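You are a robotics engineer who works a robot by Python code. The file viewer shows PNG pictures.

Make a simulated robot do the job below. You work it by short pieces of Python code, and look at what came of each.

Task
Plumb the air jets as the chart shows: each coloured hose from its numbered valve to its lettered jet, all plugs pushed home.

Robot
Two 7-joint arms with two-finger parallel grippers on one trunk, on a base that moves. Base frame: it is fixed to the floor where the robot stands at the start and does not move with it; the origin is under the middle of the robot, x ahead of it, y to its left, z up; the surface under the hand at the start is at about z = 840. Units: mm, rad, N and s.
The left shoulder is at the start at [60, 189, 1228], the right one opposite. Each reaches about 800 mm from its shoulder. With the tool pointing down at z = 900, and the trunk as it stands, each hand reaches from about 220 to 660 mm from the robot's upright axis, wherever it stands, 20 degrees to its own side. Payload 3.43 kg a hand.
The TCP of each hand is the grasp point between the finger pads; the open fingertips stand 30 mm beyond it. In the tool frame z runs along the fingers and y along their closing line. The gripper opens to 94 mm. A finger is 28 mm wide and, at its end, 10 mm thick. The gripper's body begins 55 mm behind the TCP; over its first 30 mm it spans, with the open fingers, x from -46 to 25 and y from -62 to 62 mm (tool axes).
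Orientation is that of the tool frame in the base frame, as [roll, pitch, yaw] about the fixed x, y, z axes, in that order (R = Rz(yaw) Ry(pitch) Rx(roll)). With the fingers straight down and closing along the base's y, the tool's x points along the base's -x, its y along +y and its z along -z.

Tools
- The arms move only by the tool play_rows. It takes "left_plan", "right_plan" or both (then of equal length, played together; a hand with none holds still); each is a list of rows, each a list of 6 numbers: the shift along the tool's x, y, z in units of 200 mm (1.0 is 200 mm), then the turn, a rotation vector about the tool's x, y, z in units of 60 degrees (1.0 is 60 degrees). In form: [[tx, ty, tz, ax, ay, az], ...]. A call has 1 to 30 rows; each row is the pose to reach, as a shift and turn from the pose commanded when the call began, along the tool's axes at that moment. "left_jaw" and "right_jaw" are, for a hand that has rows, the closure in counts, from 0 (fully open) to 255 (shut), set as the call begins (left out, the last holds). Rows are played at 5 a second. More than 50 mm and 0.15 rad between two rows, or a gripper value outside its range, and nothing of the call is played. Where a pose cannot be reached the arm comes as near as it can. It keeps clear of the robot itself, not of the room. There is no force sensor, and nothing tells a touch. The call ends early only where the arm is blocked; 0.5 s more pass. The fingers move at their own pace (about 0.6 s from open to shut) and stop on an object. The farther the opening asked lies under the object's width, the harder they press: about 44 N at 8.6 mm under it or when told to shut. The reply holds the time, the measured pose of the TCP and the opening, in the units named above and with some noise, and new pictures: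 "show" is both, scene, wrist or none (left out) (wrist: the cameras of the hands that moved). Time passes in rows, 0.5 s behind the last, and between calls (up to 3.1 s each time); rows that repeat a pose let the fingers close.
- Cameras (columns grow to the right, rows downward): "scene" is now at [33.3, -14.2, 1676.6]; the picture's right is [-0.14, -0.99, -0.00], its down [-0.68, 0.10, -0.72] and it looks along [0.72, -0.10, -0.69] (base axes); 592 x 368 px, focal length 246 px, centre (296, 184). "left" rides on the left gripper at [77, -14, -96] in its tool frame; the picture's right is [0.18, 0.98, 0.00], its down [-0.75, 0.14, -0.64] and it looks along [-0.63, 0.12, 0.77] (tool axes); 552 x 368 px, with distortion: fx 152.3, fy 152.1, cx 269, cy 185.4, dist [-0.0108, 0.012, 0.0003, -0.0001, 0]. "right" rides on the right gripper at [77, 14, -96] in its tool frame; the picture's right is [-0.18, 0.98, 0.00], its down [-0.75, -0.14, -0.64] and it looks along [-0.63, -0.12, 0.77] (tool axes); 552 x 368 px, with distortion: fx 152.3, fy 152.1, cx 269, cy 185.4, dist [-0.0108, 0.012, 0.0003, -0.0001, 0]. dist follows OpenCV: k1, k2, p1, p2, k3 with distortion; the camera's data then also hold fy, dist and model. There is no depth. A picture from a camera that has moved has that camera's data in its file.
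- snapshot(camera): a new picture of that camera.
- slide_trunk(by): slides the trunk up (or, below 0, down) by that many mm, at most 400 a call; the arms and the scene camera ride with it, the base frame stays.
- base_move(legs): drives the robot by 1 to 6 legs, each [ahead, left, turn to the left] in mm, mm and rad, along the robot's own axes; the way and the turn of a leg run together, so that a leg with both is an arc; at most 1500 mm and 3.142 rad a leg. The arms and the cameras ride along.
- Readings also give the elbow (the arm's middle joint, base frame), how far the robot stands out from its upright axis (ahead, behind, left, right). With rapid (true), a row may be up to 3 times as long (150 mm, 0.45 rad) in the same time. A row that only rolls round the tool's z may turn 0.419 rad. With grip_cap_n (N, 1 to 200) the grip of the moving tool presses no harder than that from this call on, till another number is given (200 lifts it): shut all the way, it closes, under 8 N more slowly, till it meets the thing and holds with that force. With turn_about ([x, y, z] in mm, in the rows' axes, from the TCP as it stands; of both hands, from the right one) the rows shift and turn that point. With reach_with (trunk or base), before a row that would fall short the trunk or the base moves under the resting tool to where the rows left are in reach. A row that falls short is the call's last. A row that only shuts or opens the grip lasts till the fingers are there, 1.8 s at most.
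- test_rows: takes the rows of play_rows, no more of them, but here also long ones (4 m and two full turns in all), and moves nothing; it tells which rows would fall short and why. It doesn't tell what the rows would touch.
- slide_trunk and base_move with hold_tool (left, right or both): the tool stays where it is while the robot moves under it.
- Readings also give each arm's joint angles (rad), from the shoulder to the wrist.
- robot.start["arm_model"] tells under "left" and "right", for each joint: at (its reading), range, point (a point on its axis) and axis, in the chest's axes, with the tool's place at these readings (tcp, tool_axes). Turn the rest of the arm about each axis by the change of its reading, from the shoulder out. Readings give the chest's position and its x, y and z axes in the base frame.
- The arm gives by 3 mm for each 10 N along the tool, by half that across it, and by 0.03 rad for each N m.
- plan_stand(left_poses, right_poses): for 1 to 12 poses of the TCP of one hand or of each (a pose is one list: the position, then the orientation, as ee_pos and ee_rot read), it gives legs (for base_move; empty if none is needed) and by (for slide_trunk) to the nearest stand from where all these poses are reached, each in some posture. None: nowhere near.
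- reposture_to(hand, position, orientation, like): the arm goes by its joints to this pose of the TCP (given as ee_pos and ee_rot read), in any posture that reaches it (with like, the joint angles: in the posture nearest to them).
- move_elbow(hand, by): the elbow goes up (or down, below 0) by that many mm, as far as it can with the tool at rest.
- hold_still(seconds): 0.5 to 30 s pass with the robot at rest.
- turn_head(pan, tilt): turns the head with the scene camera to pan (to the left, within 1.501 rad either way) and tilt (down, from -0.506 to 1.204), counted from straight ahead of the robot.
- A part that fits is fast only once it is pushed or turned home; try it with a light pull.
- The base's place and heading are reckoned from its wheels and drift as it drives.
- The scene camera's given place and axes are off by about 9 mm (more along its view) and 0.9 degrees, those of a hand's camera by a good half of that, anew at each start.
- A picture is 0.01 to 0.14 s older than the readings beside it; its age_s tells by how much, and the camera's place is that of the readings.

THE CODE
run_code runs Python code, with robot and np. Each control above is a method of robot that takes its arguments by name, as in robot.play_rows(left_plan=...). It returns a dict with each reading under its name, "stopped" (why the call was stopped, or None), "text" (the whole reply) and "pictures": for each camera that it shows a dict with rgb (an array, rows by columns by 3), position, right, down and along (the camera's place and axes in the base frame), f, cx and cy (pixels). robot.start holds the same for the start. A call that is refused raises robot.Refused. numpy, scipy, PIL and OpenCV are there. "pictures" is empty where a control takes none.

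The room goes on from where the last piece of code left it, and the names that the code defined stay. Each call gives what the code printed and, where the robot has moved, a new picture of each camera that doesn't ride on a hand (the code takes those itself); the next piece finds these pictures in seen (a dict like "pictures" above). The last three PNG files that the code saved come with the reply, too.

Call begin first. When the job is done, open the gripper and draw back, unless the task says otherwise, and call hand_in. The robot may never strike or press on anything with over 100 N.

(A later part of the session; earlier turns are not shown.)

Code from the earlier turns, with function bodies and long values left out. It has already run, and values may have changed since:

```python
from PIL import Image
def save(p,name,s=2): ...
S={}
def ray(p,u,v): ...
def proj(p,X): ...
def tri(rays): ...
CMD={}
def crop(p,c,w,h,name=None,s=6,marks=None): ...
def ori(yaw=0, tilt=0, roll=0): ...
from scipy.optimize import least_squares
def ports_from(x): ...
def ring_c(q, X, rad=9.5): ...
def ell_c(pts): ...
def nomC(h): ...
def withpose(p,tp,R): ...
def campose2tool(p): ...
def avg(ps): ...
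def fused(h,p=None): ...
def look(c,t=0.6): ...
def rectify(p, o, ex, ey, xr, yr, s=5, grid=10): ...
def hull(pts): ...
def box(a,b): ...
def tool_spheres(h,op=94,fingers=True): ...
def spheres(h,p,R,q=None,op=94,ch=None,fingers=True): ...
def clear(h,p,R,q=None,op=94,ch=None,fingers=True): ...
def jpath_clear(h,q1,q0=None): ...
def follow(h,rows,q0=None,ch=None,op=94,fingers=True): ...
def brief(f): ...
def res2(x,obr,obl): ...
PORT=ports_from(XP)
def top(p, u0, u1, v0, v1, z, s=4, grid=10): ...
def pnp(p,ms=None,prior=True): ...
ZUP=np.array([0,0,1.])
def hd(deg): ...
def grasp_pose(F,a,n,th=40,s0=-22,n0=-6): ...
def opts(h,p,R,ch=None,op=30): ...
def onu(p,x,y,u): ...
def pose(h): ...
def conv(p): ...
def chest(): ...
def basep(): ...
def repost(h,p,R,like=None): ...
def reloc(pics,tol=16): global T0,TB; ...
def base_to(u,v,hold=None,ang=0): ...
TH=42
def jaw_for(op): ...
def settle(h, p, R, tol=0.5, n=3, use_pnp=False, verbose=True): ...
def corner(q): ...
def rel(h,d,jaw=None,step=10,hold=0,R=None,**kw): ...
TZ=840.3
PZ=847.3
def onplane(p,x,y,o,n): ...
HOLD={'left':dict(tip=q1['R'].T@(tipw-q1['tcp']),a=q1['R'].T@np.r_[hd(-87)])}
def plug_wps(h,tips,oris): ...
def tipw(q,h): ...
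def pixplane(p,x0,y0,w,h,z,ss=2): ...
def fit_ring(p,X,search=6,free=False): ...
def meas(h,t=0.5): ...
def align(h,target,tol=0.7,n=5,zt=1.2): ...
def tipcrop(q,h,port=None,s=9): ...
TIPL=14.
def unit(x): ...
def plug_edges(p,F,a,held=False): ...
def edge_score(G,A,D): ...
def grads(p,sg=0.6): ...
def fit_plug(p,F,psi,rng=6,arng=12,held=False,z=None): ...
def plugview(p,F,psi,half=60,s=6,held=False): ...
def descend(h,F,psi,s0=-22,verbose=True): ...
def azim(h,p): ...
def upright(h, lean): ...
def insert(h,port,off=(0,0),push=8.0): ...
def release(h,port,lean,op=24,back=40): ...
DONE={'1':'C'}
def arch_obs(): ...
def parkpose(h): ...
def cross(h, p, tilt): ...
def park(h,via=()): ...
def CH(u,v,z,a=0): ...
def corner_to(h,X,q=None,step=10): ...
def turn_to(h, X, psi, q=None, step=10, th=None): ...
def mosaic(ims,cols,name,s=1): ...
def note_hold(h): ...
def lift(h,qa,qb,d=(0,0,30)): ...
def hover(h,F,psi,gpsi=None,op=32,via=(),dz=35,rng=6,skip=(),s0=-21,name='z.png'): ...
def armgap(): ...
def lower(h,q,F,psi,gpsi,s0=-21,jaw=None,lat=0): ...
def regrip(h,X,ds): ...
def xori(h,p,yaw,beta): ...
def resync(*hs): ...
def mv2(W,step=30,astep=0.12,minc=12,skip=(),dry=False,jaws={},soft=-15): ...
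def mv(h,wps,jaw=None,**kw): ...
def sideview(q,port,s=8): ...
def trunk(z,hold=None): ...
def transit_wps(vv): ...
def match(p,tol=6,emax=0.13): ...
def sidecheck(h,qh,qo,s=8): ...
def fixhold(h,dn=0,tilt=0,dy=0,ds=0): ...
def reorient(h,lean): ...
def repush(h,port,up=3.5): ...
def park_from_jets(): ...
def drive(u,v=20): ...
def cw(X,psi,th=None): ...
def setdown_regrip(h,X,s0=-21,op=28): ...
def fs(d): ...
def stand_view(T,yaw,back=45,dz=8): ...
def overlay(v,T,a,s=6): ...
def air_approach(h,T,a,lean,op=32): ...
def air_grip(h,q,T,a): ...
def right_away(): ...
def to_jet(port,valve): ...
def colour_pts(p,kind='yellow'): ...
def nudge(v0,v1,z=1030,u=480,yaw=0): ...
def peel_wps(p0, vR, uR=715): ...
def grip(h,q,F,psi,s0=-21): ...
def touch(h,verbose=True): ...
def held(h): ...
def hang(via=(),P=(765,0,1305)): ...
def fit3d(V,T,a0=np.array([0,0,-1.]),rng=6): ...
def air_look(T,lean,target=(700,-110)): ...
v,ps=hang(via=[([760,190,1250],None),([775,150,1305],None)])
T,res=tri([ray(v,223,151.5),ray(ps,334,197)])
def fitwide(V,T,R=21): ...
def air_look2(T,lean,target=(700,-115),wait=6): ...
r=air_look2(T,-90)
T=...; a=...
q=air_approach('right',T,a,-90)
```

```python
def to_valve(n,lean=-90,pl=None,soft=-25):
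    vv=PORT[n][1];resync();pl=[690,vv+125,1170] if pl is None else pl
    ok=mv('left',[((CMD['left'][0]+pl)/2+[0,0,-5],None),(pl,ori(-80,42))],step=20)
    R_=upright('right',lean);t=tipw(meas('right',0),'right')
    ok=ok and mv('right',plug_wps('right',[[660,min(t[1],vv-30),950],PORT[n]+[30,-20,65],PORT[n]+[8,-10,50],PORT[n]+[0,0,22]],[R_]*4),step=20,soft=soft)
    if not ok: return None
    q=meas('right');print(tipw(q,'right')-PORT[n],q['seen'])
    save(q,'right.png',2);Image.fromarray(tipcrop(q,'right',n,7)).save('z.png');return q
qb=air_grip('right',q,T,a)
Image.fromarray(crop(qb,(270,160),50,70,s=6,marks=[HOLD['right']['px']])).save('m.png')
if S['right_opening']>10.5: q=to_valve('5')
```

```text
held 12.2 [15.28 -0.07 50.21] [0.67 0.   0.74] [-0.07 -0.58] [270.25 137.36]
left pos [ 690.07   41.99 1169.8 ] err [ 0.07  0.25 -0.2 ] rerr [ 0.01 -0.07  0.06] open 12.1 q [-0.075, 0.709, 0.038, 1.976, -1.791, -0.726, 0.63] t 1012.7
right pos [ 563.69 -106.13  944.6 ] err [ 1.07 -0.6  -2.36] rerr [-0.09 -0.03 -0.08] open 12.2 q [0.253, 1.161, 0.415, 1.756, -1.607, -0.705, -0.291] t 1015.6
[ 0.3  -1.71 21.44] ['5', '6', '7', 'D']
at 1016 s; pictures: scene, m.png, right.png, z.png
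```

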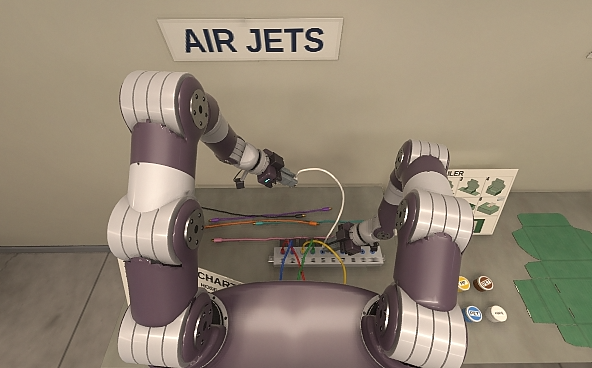

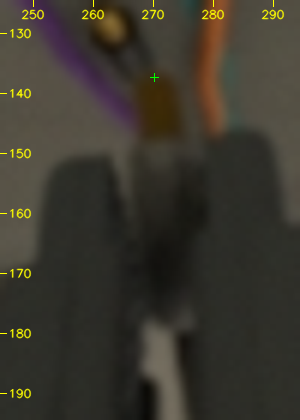

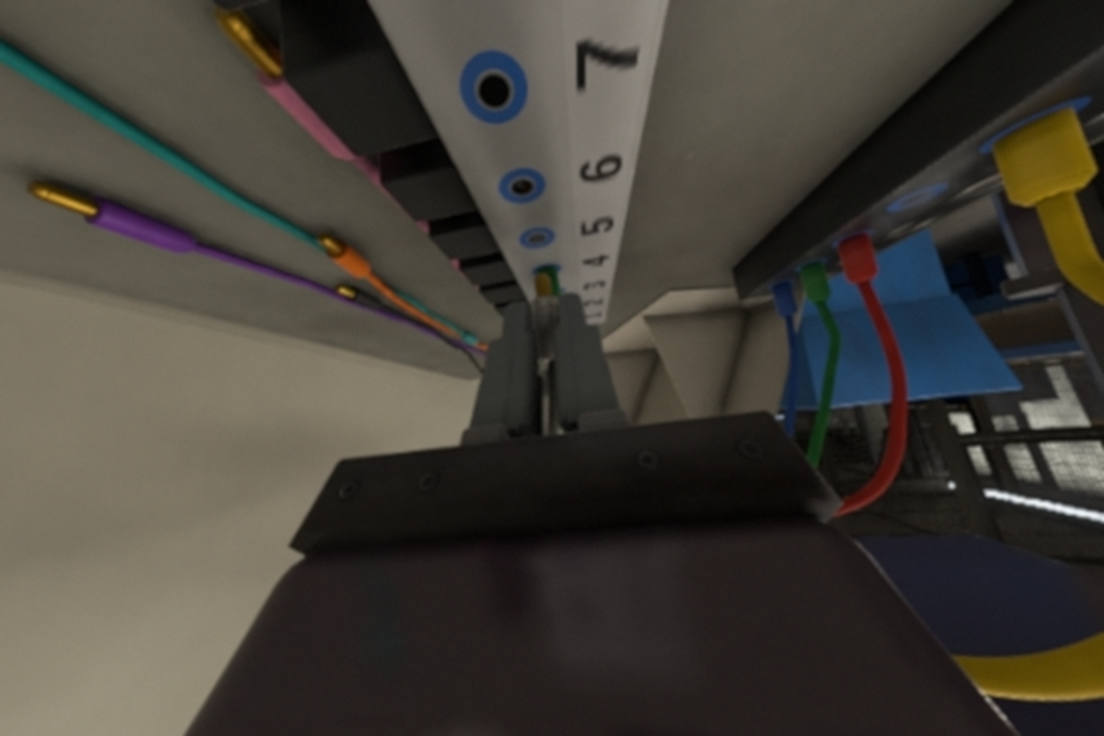

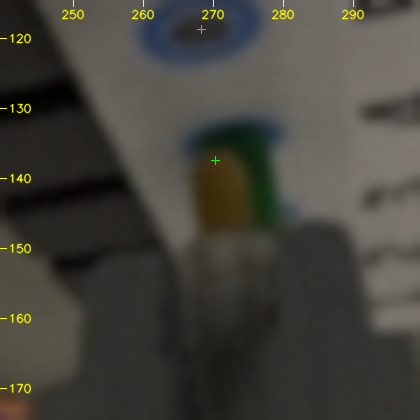

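```python
def fixtip(h,q,px):
    H=HOLD[h];t=H['tip'];al=H['a']
    f=lambda x:proj(q,q['tcp']+q['R']@(t+al*x[0]+[0,x[1],0]))[0]-px
    s=least_squares(f,[0,0.]);H['tip']=t+al*s.x[0]+[0,s.x[1],0];H['px']=np.array(px,float);print('fixtip',s.x,H['tip'])
fixtip('right',q,(270.5,136.0))
ok,q=insert('right','5',(0.2,1.2));print(ok)
```

```text
fixtip [1.39 0.43] [16.21  0.37 51.24]
  err [  0.38   2.92 -16.11] ['5', '6', '7', 'D'] 0.07
  err [ 1.42  0.83 -0.66] ['5', '6', '7'] 0.03
  err [0.33 0.24 0.18] ['5', '6', '7'] 0.03
  cmd -2 tip [ 0.7   1.18 -1.33] 2 [-0.05 -0.08 -0.08]
  cmd -6 tip [-0.46  0.34 -4.25] 2 [-0.13 -0.07 -0.05]
  cmd -11 tip [-0.42  0.42 -8.65] 2 [ 0.08 -0.07 -0.1 ]
  cmd -16 tip [ -0.44  -0.04 -12.56] 2 [ 0.24 -0.06 -0.04]
  cmd -19.5 tip [ -0.44   0.15 -14.48] 2 [ 0.65 -0.06 -0.04]
  cmd -22.5 tip [ -0.42   0.05 -14.49] 2 [ 1.14 -0.13 -0.02]
  stop at -14.5 lag 8.0
True
at 1028 s; pictures: scene, m.png
```

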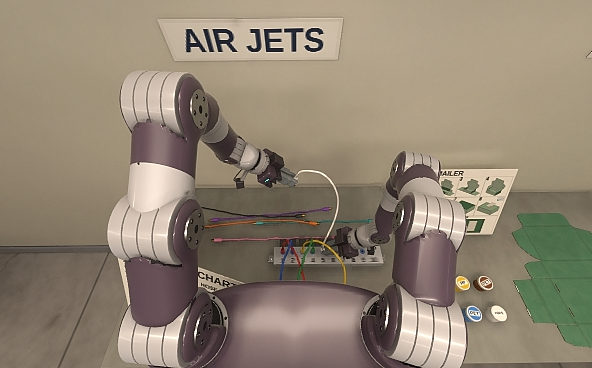

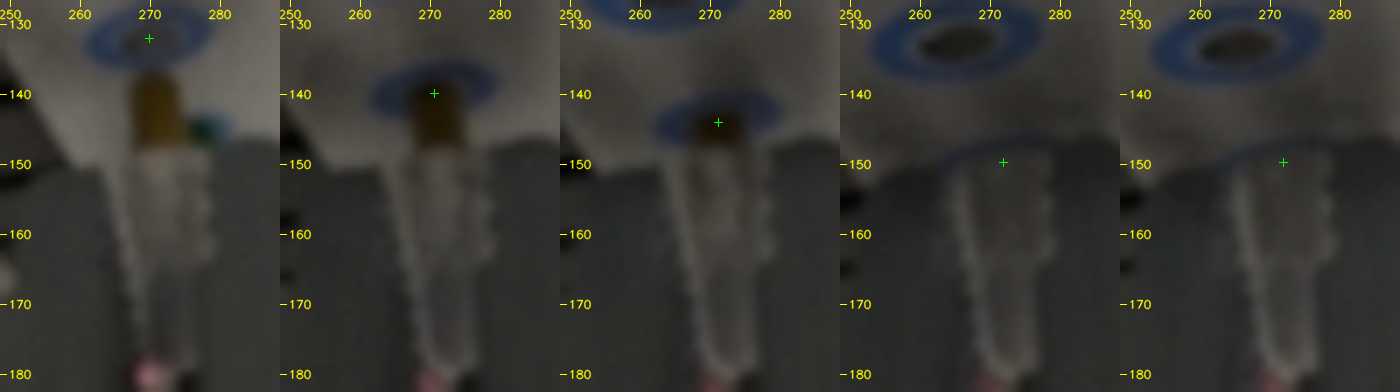

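```python
q=release('right','5',-90,op=30)
Image.fromarray(sideview(q,'5')).save('m.png')
right_away(); q=to_jet('G','5')
```

```text
right pos [ 681.44 -268.84 1140.3 ] err [1.44 1.16 0.3 ] rerr [-0.22 -0.07 -0.23] open 30.3 q [0.576, 0.81, 0.079, 1.827, -2.107, -0.876, 0.557] t 1034.3
left pos [ 690.94   -3.4  1169.3 ] err [ 0.94 -0.15 -0.7 ] rerr [ 0.31  0.2  -0.35] open 12.1 q [-0.206, 0.698, 0.056, 1.974, -1.613, -0.639, 0.648] t 1035.2
base None [-41.61 -27.95  -0.1 ] {}
left pos [ 331.66 -159.91 1119.6 ] err [ 1.66 -0.76 -0.4 ] rerr [ 0.2   0.17 -0.01] open 12.1 q [-1.061, 0.749, 0.195, 1.929, 1.381, -0.637, -0.403] t 1041.6
reloc [4] [4.016, 0.8884, 0.0008] rms 0.06
left pos [ 339.47 -161.85  948.  ] err [-0.85 -3.96 -3.07] rerr [-0.19 -0.37  0.2 ] open 12.1 q [-1.056, 1.223, 0.316, 1.52, 1.141, -0.703, -0.105] t 1045.2
[-0.55 -1.55 23.45] ['D', 'F', 'G', 'H', 'I', 'J'] [-37.56 -27.43   0.01]
at 1046 s; pictures: scene, m.png, left.png, z.png
```

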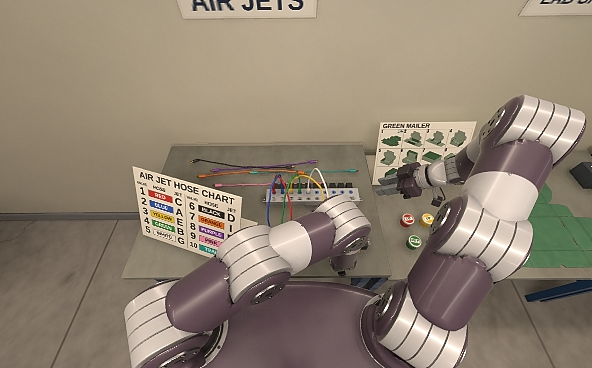

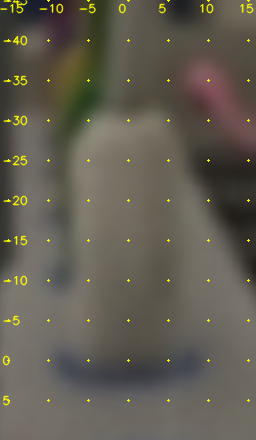

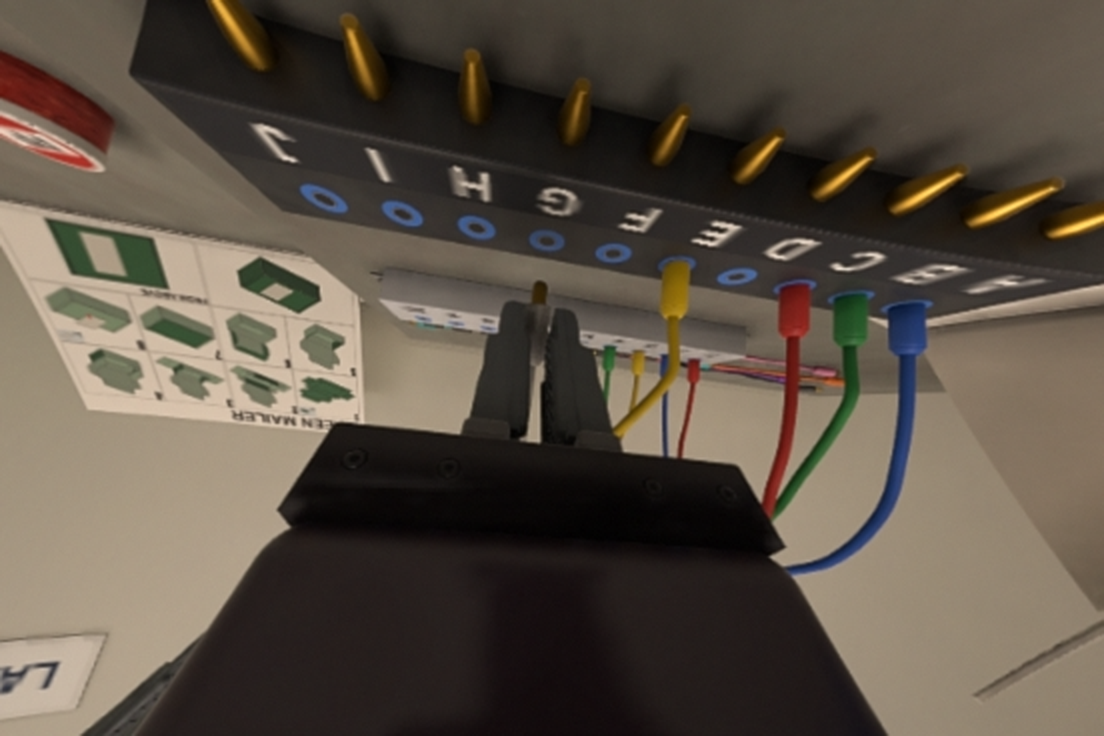

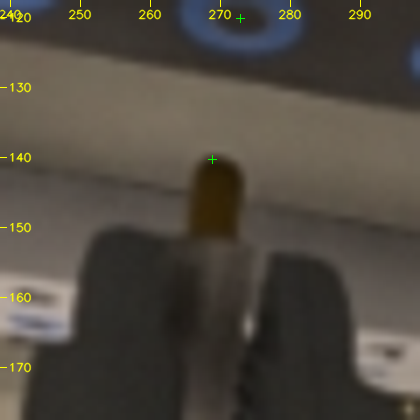

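```python
fixtip('left',q,(269.7,140.1))
ok,q=insert('left','G',(0.3,0.0));print(ok)
```

```text
fixtip [0.37 0.8 ] [15.94 -0.47 51.76]
  err [  0.86   0.75 -19.14] ['D', 'F', 'G', 'H', 'I', 'J'] 0.02
  err [-0.14 -2.15  0.11] ['D', 'F', 'G', 'H', 'I', 'J'] 0.04
  err [ 0.04  1.35 -0.38] ['D', 'F', 'G', 'H', 'I', 'J'] 0.04
  err [-0.49 -0.11 -0.4 ] ['D', 'F', 'G', 'H', 'I', 'J'] 0.04
  cmd -2 tip [ 0.64 -0.85 -2.11] 5 [-0.13 -0.39  0.16]
  cmd -6 tip [ 1.45 -0.38 -5.14] 5 [-0.35 -0.3   0.08]
  cmd -11 tip [ 1.42 -0.44 -7.92] 5 [-0.15 -0.35  0.17]
  cmd -16 tip [  1.37  -0.54 -10.12] 5 [-0.12 -1.    0.34]
  cmd -19.5 tip [  1.18  -0.6  -13.46] 5 [-0.17 -0.94  0.29]
  cmd -22.5 tip [  1.14  -0.68 -14.15] 5 [-0.06 -1.15  0.51]
  stop at -14.1 lag 8.4
True
at 1058 s; pictures: scene, m.png
```

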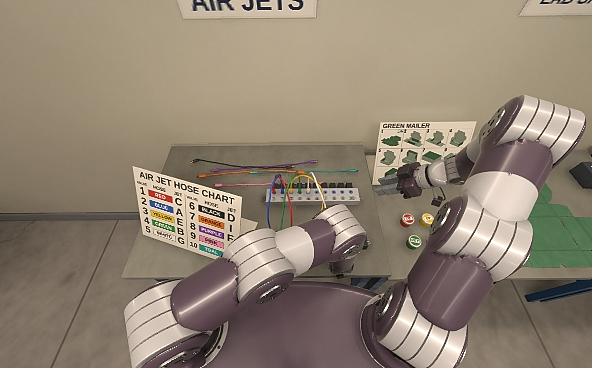

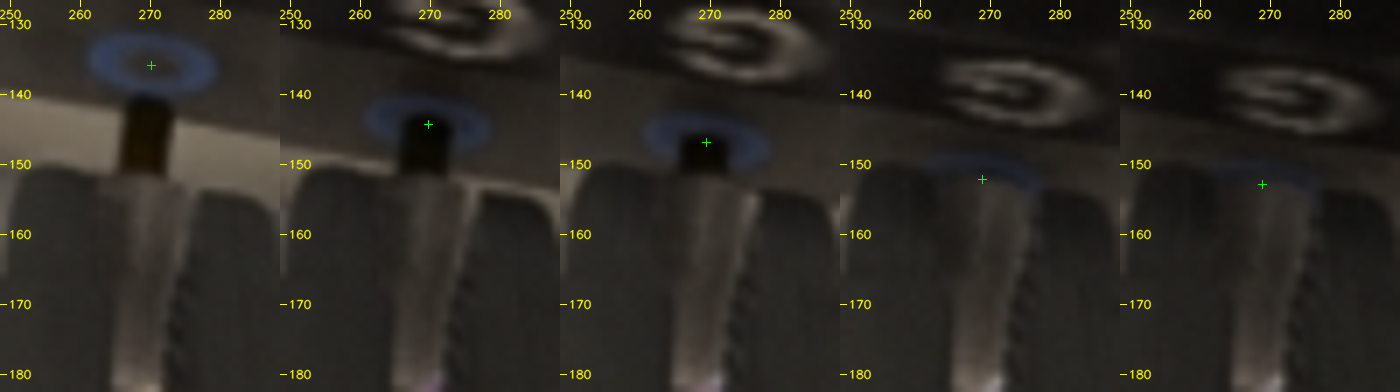

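```python
q=release('left','G',180)
mosaic([sideview(q,p) for p in 'EG'],2,'m.png');DONE['5']='G';arch_obs()
def next_round(v=20):
    resync();ok=park('right') and park_from_jets()
    if not ok: return
    ps0=look('scene',0)
    drive(225,v)
    mv('right',[([670,-200,1060],ori(70,0))]);pr=look('right');reloc([pr],14);resync()
    print(chest(),basep())
    Image.fromarray(top(ps0,560,900,-380,620,PZ,1.8,50)).save('z.png')
    save(ps0,'scene.png',2)
next_round()
```

```text
right pos [ 351.69 -357.13 1233.6 ] err [-0.74  0.3   0.1 ] rerr [ 0.14 -0.05  0.09] open 30.3 q [0.389, 0.363, 0.068, 1.997, 0.0, 0.712, -0.047] t 1068.2
arm gap 11
NOT PLAYED
at 1068 s; pictures: scene, m.png
```

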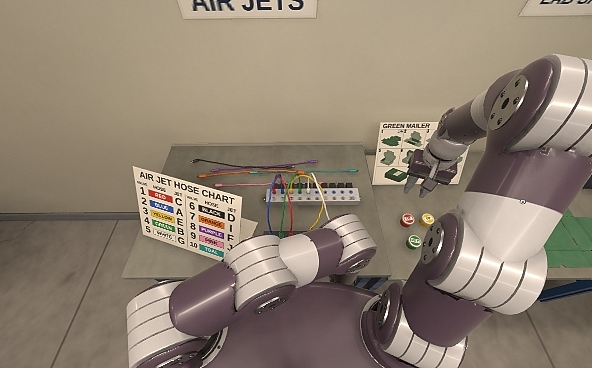

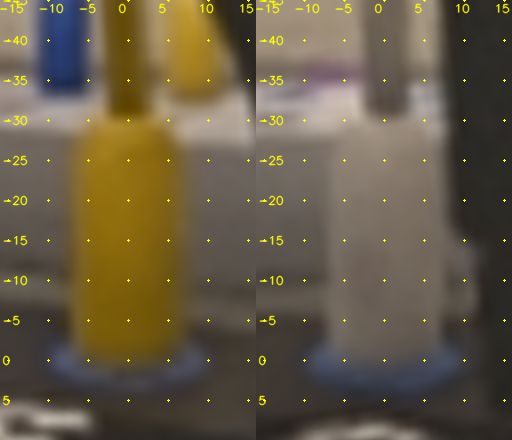

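```python
def park_from_jets():
    p=CMD['left'][0];v=min(p[1],40)
    return park('left',[(p+[-15,0,50],None),([310,v+(25 if v<-100 else 0),1125],ori(-5,45)),([345,max(v+40,-20),1200],ori(-15,55))])
next_round()
```

```text
right pos [ 354.18 -357.98 1231.2 ] err [ 1.74 -0.55 -1.  ] rerr [0.16 0.   0.09] open 30.3 q [0.389, 0.375, 0.068, 1.984, 0.0, 0.71, -0.047] t 1069.8
arm gap 13
NOT PLAYED
at 1070 s; pictures: scene
```

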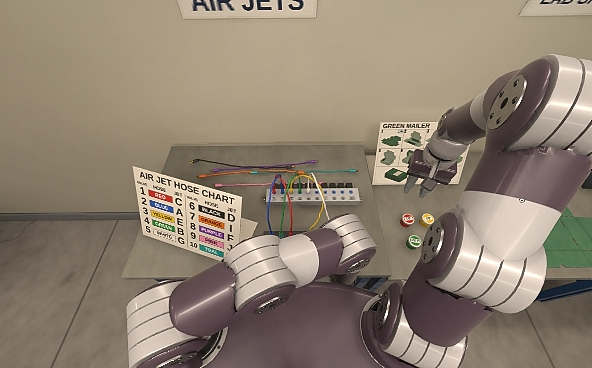

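```python
p=np.array([300,-470,1235.]);mv('right',[(p,ori(azim('right',p),0))])
ok=park_from_jets();print(ok)
if ok: next_round()
```

```text
right pos [ 302.4  -471.25 1233.2 ] err [ 2.4  -1.25 -1.8 ] rerr [0.14 0.11 0.23] open 30.3 q [0.724, 0.412, 0.066, 1.913, -0.002, 0.75, 0.0] t 1071.4
STOPPED None {'left hand out of reach, approached as far as the arm can': "row 2 (row 2: the arm would meet the robot's body; short by 25.0 mm and 0.0 rad)"}
left pos [ 294.18 -159.71  945.5 ] err [0. 0. 0.] rerr [0. 0. 0.] open 24.3 q [-1.166, 1.194, 0.365, 1.566, 1.185, -0.726, -0.017] t 1072.3
False
at 1072 s; pictures: scene
```

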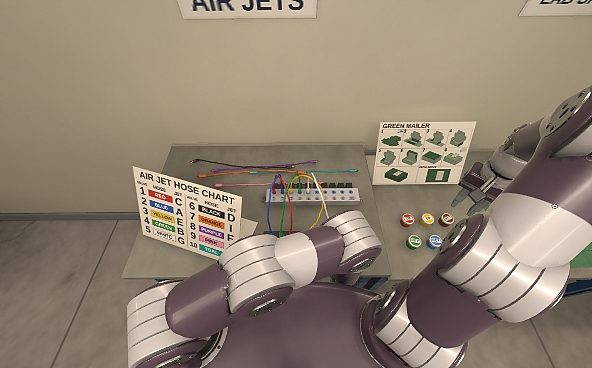

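```python
b=basep();base_to(b[0]-50,b[1],hold='left');resync()
print(S['left_joint angles'],CMD['left'][0],chest())
print({k:S[k] for k in S if 'stand' in k or 'out' in k})
ok=park_from_jets();print(ok)
if ok: next_round()
```

```text
base None [-90.19 -27.41  -0.45] {}
[-1.04, 1.227, 0.325, 1.496, 1.14, -0.689, -0.122] [ 292.91 -159.92  945.8 ] [ -88.83  -29.24 1342.6 ]
{'stands out': [415.0, 253.0, 276.0, 496.0], "left joints allow a turn about the tool's z of": [2.967, -0.175], "right joints allow a turn about the tool's z of": [2.967, -2.967], 'right hand out of reach, approached as far as the arm can': 'row 2 (row 2: joint 5 at its end (1 is at the shoulder); short by 23.0 mm and 0.052 rad)', 'left hand out of reach, approached as far as the arm can': "row 2 (row 2: the arm would meet the robot's body; short by 25.0 mm and 0.0 rad)"}
left pos [ 300.13  302.99 1231.9 ] err [ 0.23  0.37 -0.7 ] rerr [ 0.11 -0.02  0.14] open 24.3 q [0.412, 0.332, 0.138, 1.955, -0.002, 0.716, -0.056] t 1083.4
True
right pos [ 300.54 -356.21 1229.9 ] err [ 0.6   1.26 -3.5 ] rerr [ 0.23 -0.14 -0.14] open 30.3 q [0.396, 0.353, 0.099, 1.979, 0.005, 0.709, -0.054] t 1086.0
left {'ok': False, 'row': 21, 'n': 26, 'q': array([ 0.12,  0.12,  0.34,  2.3 , -0.69, -0.19,  0.62]), 'mg': np.float64(0.09867363488046443)} {'chart': 57}
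NOT PLAYED
at 1086 s; pictures: scene
```

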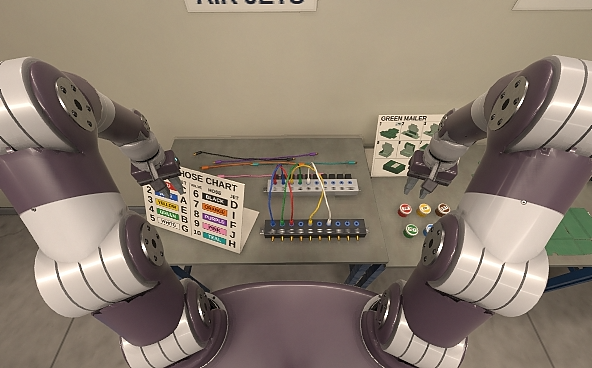

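```python
def forward(v=20):
    ps0=look('scene',0)
    drive(225,v)
    mv('right',[([670,-200,1060],ori(70,0))]);pr=look('right');reloc([pr],14);resync()
    print(chest(),basep());ps=look('scene',0)
    Image.fromarray(top(ps,560,900,-380,620,PZ,1.8,50)).save('z.png')
    save(ps0,'scene.png',2)
forward(35)
F=np.array([761,477,PZ]);psi=118
for gpsi in (118,105,95,88,80):
    gp,gR=grasp_pose(F+hd(psi)*-21,hd(gpsi),ZUP,TH,0,-7)
    print(gpsi,opts('left',gp,gR))
```

```text
base None [225.86  32.94   0.75] {}
right pos [ 669.04 -201.34 1059.1 ] err [-0.96 -1.34 -0.9 ] rerr [0.34 0.1  0.17] open 30.3 q [0.147, 0.757, 0.278, 1.777, 0.016, 0.332, -1.374] t 1092.5
reloc [7] [-4.7013, 1.345, -0.0013] rms 0.06
[ 223.91   39.25 1342.4 ] [221.24  34.56   0.68]
118 []
105 []
95 []
88 ['-1 mg 0.34 [ 0.12  2.07 -0.12  0.41  2.05 -0.97  2.15] chart 30']
80 ['+1 mg 0.15 [ 0.13  1.92 -0.15  0.83 -1.37  0.81 -0.74] table 37', '-1 mg 0.58 [ 0.13  1.8   0.15  0.61  1.81 -0.81  2.34] table 37']
at 1094 s; pictures: scene, z.png, scene.png
```

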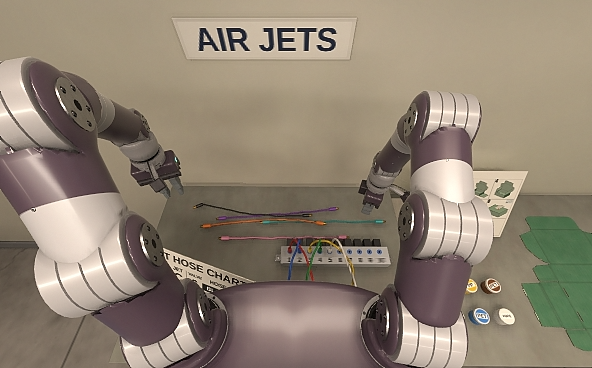

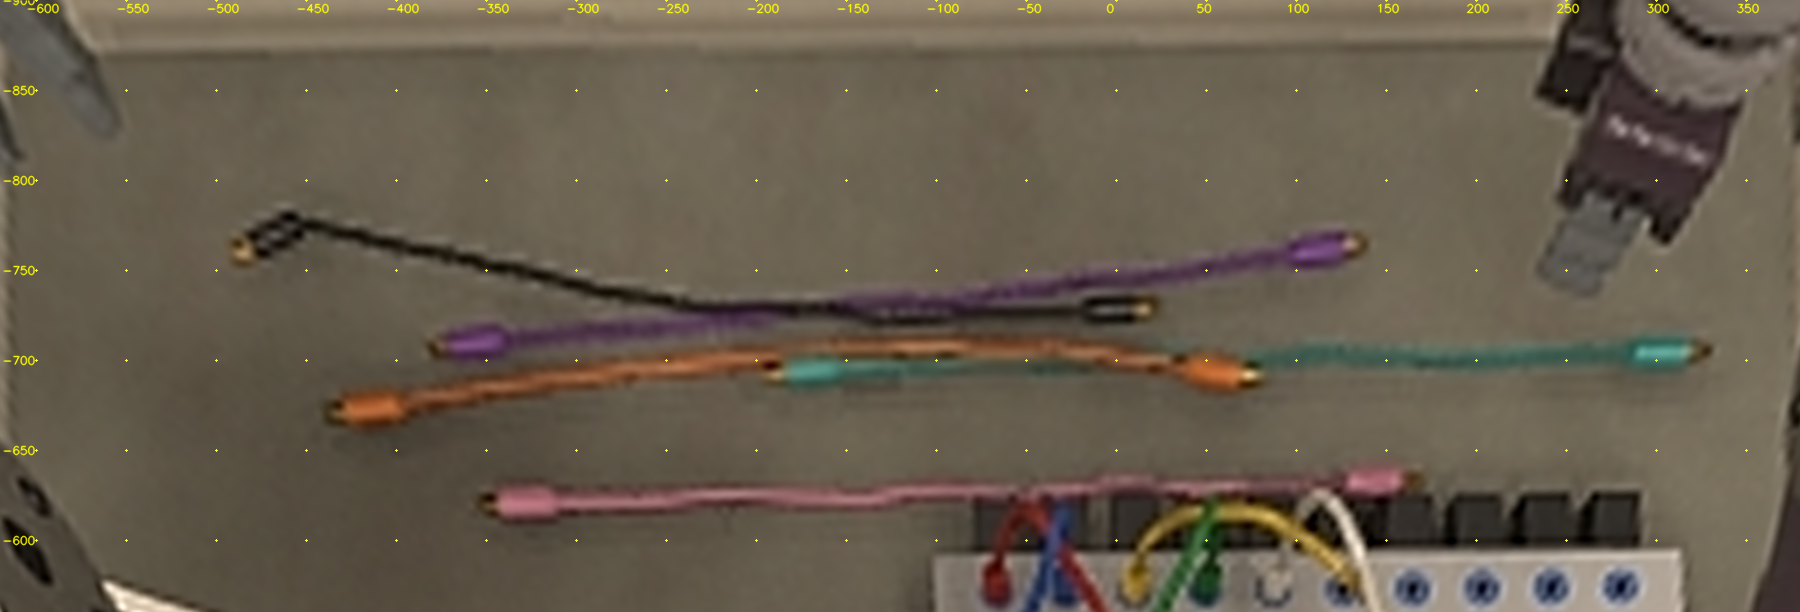

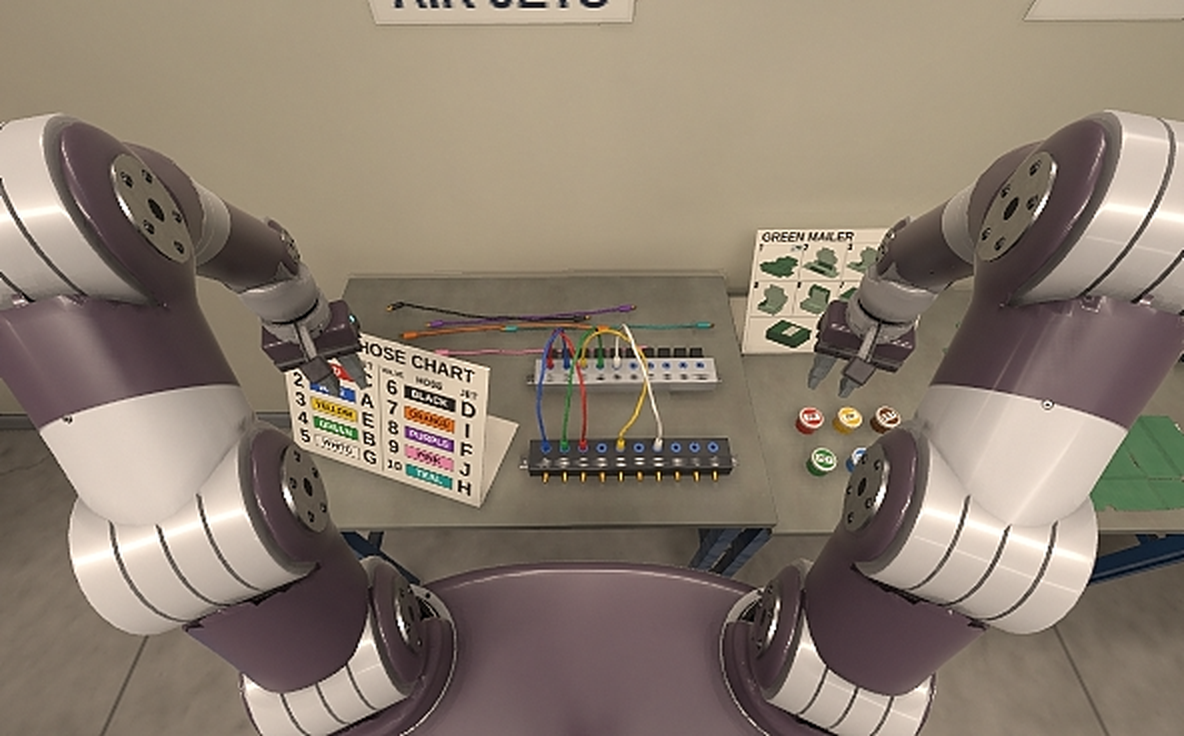

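```python
r=hover('left',[763,474],120,80,op=44,via=[([715,420,980],ori(-95,-35))],rng=9,s0=-16)
if r: q,F,psi=r
```

```text
left pos [769.75 446.25 906.6 ] err [ 1.   -1.17  0.82] rerr [-0.25  0.15  0.03] open 44.5 q [0.136, 1.63, 0.155, 0.853, -1.401, 0.794, -0.696] t 1099.2
plug [762.72 475.04 847.3 ] 117.7 1.2 rings 0 corner [771.85 458.55 876.57] chest [ 224.67   38.69 1342.8 ]
at 1100 s; pictures: scene, z.png
```

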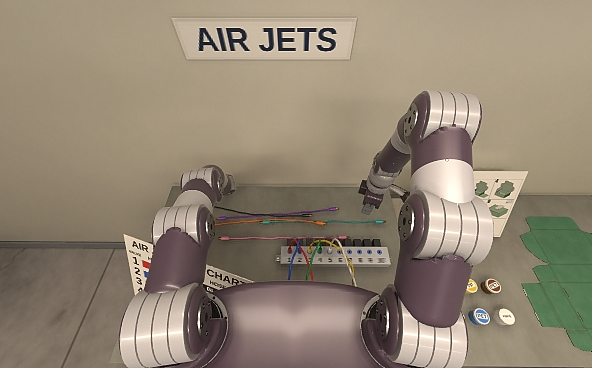

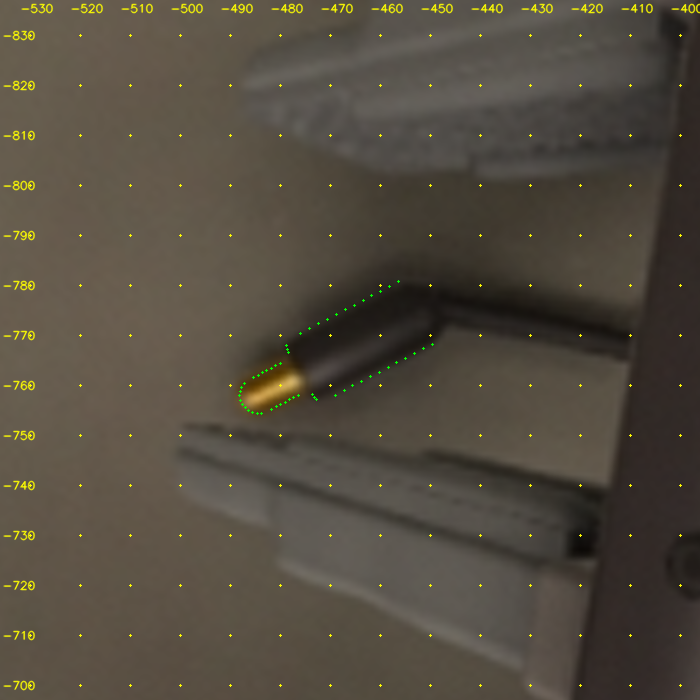

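```python
q,F,psi=lower('left',q,F,psi,81,s0=-16)
e=F+hd(psi)*-16;e[2]=TZ+2;rel('left',e-corner(q),step=3);q0=meas('left')
rel('left',[0,0,0],jaw=jaw_for(14),hold=5);q1=meas('left');print(S['left_opening'])
rel('left',[0,0,0],jaw=jaw_for(30),hold=4);rel('left',[0,0,6],step=3);q=meas('left')
Fg=corner(q)+hd(82)*18;Fg[2]=PZ
F,psi,sc=fit_plug(q,Fg,85,7);print(F,psi,sc,corner(q))
mosaic([crop(x,(270,170),70,80,s=5) for x in(q0,q1,q)],3,'m.png')
Image.fromarray(plugview(q,F,psi,70,5)).save('z.png')
```

```text
low [770.44 461.94 844.34] [763.   474.49 847.3 ] 116.3 1.02
14.5
[773.64 478.75 847.3 ] 83.45292825023476 0.9717116418508536 [770.79 459.78 848.88]
at 1108 s; pictures: scene, m.png, z.png
```

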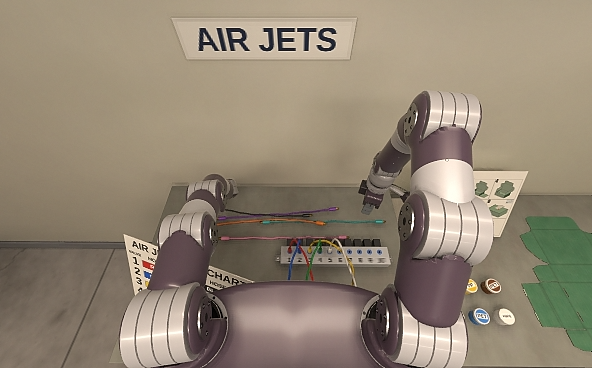

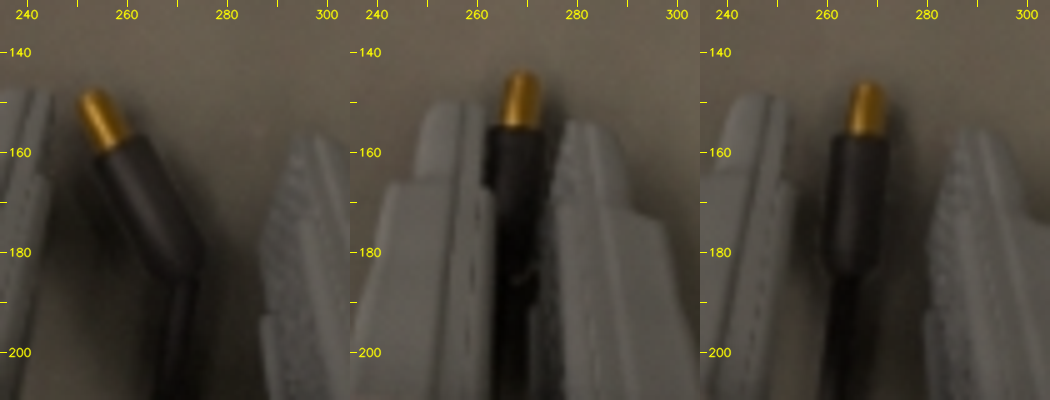

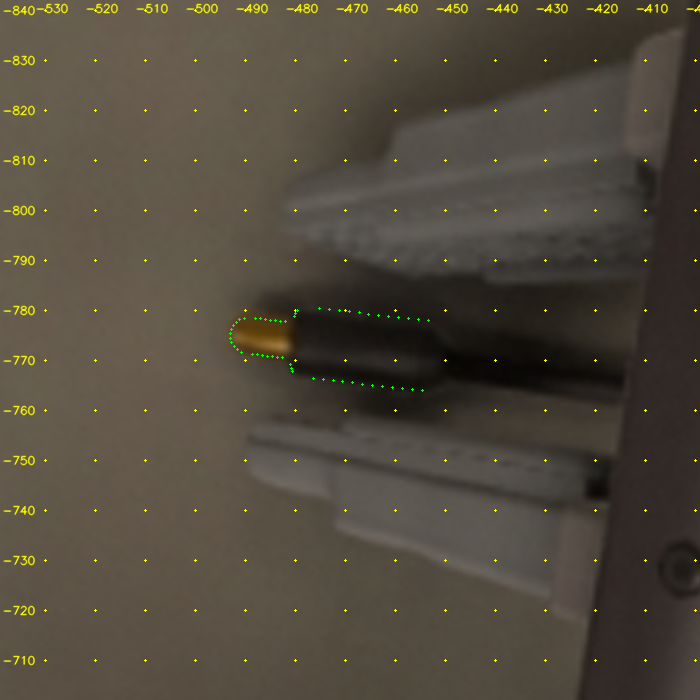

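```python
ok=grip('left',q,F,psi,-20.5);print(ok)
if ok:
    rel('left',[0,0,25],step=4);print(held('left'))
    resync('left'); w=peel_wps(CMD['left'][0],20);print(w[0][0],w[1][0],w[3][0])
    mv('left',w,dry=True)
```

```text
touch [[841.3, 4.5]] -> 841.1
 down [770.9  458.96 841.11] s0 -20.3 lat 0.1
 held [770.54 457.35 851.05] open 12.2 tip [14.71 -0.58 50.79] px [269.39 141.58] dpsi 0.7 s0 -20.6 1.4
 opening 12.2 12.2
True
True
[751.85 397.59 993.1 ] [ 735.  320. 1060.] [np.float64(750.0), 230, 1160]
left {'ok': True, 'q': array([ 0.29,  0.8 ,  0.2 ,  1.51, -2.17, -0.94,  0.82]), 'mg': np.float64(0.2), 'q6': np.float64(0.02)} {'chart': 55, 'table': 59}
arm gap 248
at 1118 s; pictures: scene, m.png
```

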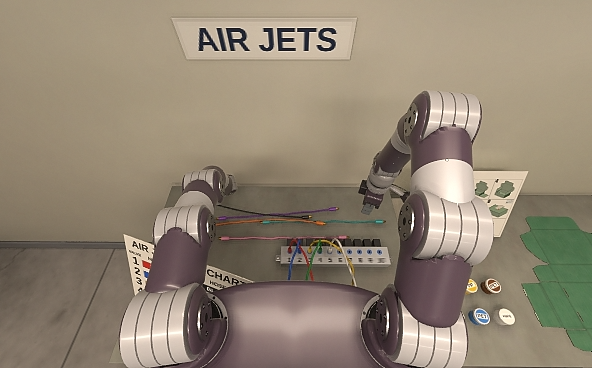

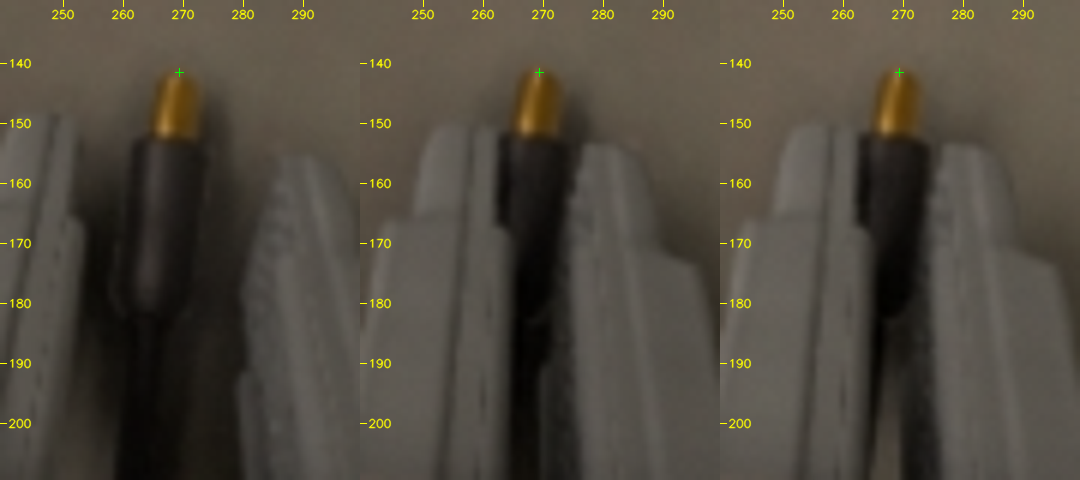

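```python
ok=mv('left',w[:1],step=12,astep=0.08) and held('left') and mv('left',w[1:],step=14,astep=0.1)
print(ok,held('left'));save(look('scene',0),'scene.png',2)
if ok: v,ps=hang(via=[([745,160,1240],None),([745,110,1305],None)],P=(735,10,1305))
```

```text
left pos [752.6  398.56 995.  ] err [0.75 0.97 1.9 ] rerr [ 0.02 -0.13  0.09] open 12.2 q [0.133, 1.206, 0.187, 1.244, -0.969, 0.639, -0.911] t 1120.2
left pos [ 750.72  231.35 1161.3 ] err [0.72 1.35 1.3 ] rerr [ 0.03  0.34 -0.34] open 12.2 q [0.293, 0.899, -0.045, 1.653, -2.18, -0.951, 0.817] t 1128.1
True True
left pos [ 735.03    9.81 1307.9 ] err [ 0.03 -0.19  2.9 ] rerr [-0.03 -0.16 -0.12] open 12.2 q [-0.199, 0.613, -0.124, 1.698, -2.211, -0.897, 1.344] t 1134.1
right pos [ 600.33 -184.82 1002.8 ] err [3.21 2.13 0.2 ] rerr [-0.11  0.05 -0.23] open 94.0 q [0.571, 0.881, 0.524, 1.888, -1.351, -0.752, -0.225] t 1139.5
at 1142 s; pictures: scene, scene.png, z.png
```

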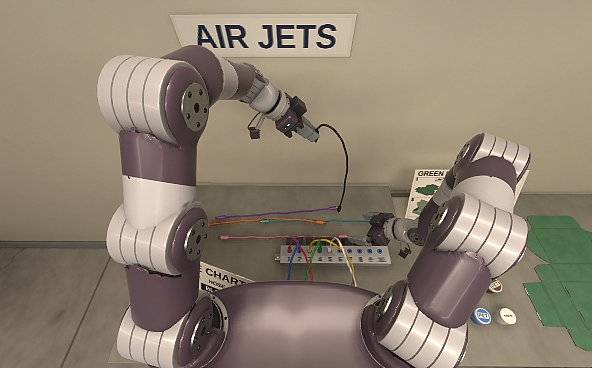

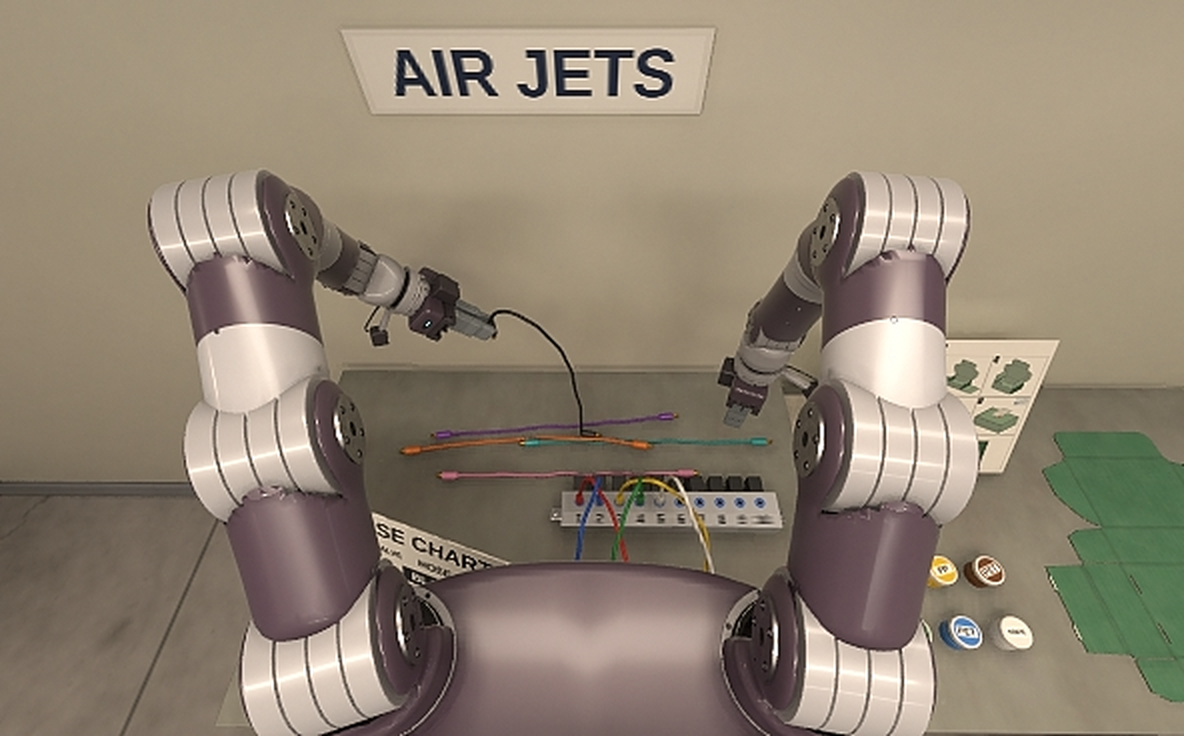

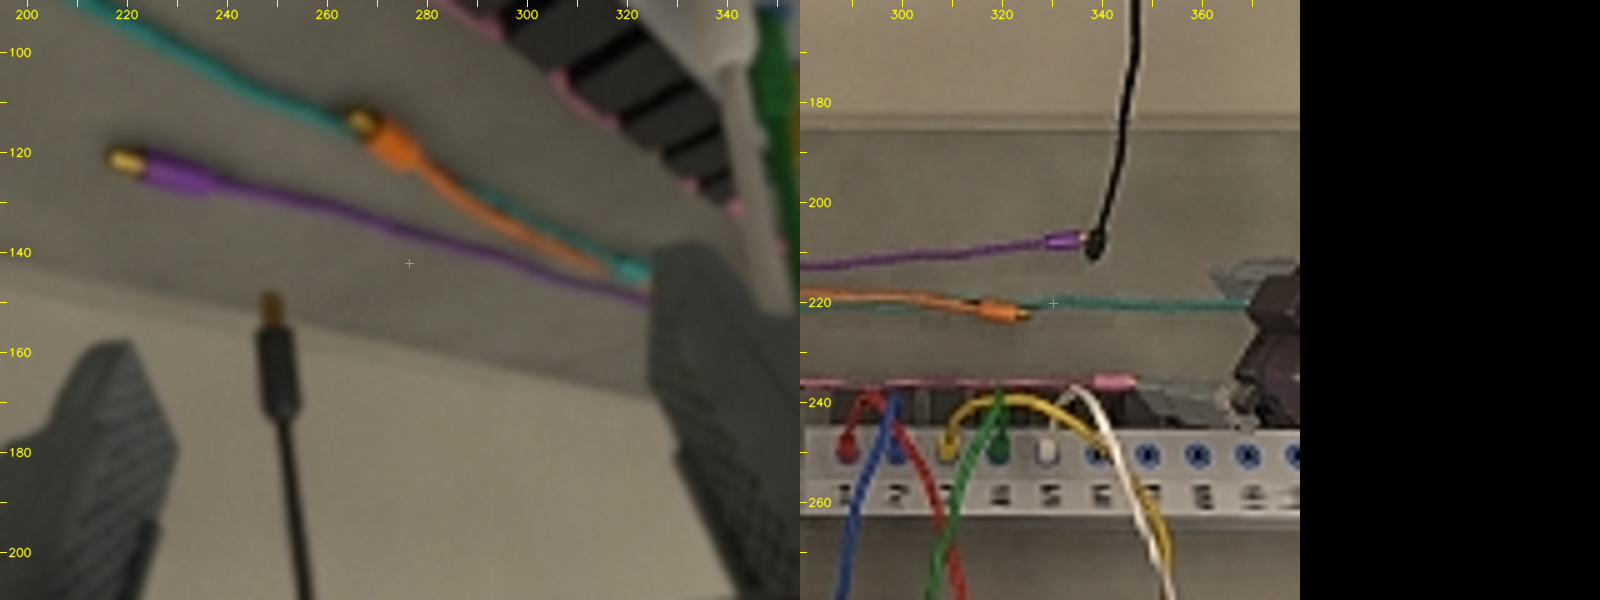

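```python
T,res=tri([ray(v,248.7,148),ray(ps,338,212.5)]);print(T,res)
r=air_look2(T,-90,target=(705,-125),wait=4)
if r: V,T,a=r
```

```text
[ 697.12 -121.88  924.51] [0.9293168682461576, 0.9293168682462876]
right pos [ 647.99 -191.99  993.5 ] err [ 2.19 -4.43 -0.62] rerr [0.17 0.22 0.18] open 94.0 q [0.506, 0.962, 0.445, 1.773, -1.367, -0.742, -0.054] t 1143.3
right pos [ 721.26 -199.59  984.3 ] err [-0.07 -3.2   0.18] rerr [-0.12  0.17  0.09] open 94.0 q [0.367, 1.484, -0.03, 1.04, -2.555, -1.222, 0.529] t 1149.9
right pos [ 695.8 -203.4  984.1] err [-1.32 -3.18 -0.02] rerr [-0.35 -0.15  0.13] open 94.0 q [0.443, 1.283, 0.113, 1.349, -2.304, -0.949, 0.44] t 1151.8
tip [ 700.47 -120.12  924.61] [ 0.    0.03 -1.  ] 1.14 [1, 4, 3]
at 1153 s; pictures: scene, z.png
```

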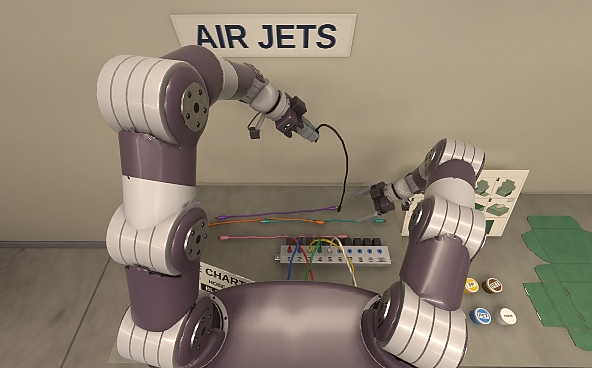

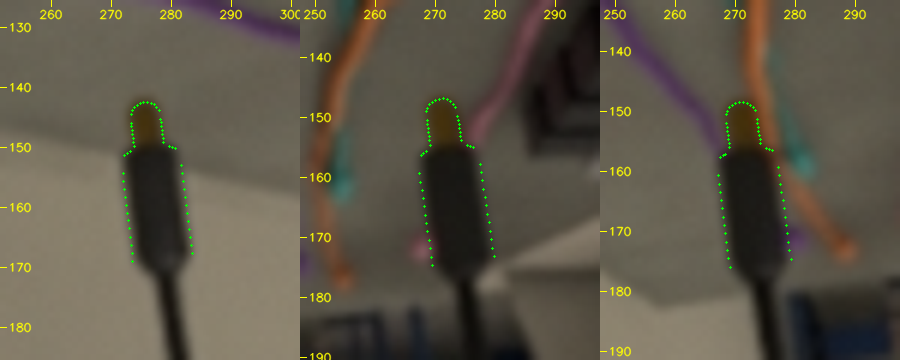

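```python
q=air_approach('right',T,a,-90)
mosaic([overlay(q,T,a),crop(q,(270,170),60,80,s=4)],2,'z.png')
```

```text
e [-2.08 24.33 -0.45] 2
  e [ 0.21 -1.54  1.15] 1
  e [-0.06  0.37 -0.91] 1
at 1157 s; pictures: scene, z.png
```

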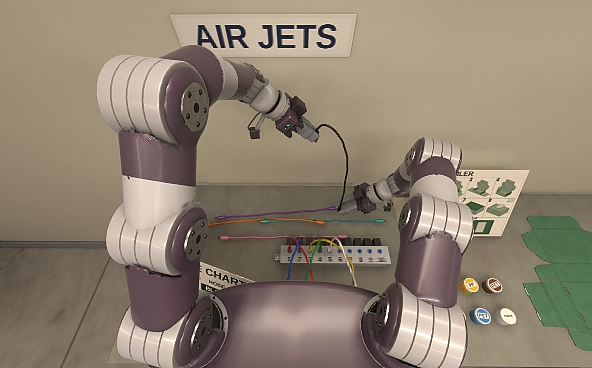

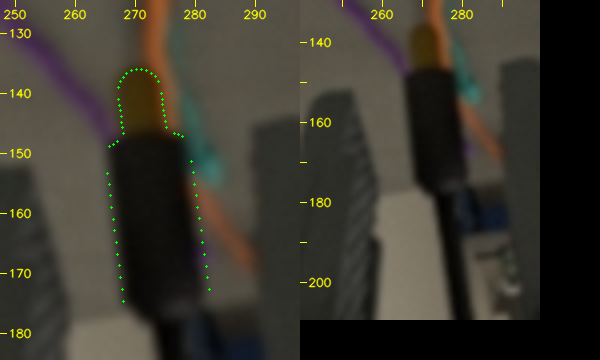

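```python
qb=air_grip('right',q,T,a)
Image.fromarray(crop(qb,(270,160),50,70,s=6,marks=[HOLD['right']['px']])).save('m.png')
if S['right_opening']>10.5: q=to_valve('6')
```

```text
held 12.0 [15.7   0.32 51.68] [0.67 0.   0.74] [0.32 0.1 ] [270.54 136.32]
left pos [ 688.64    5.46 1166.8 ] err [-1.36  0.76 -3.2 ] rerr [-0.12  0.35 -0.13] open 12.2 q [-0.23, 0.705, 0.075, 1.885, -1.756, -0.682, 0.745] t 1161.8
right pos [ 562.28 -140.08  947.3 ] err [-1.07  3.04 -1.08] rerr [ 0.04  0.15 -0.23] open 12.0 q [0.442, 1.1, 0.461, 1.693, -1.876, -0.691, -0.161] t 1164.5
[-1.84  2.26 23.16] ['6', '7', '8']
at 1165 s; pictures: scene, m.png, right.png, z.png
```

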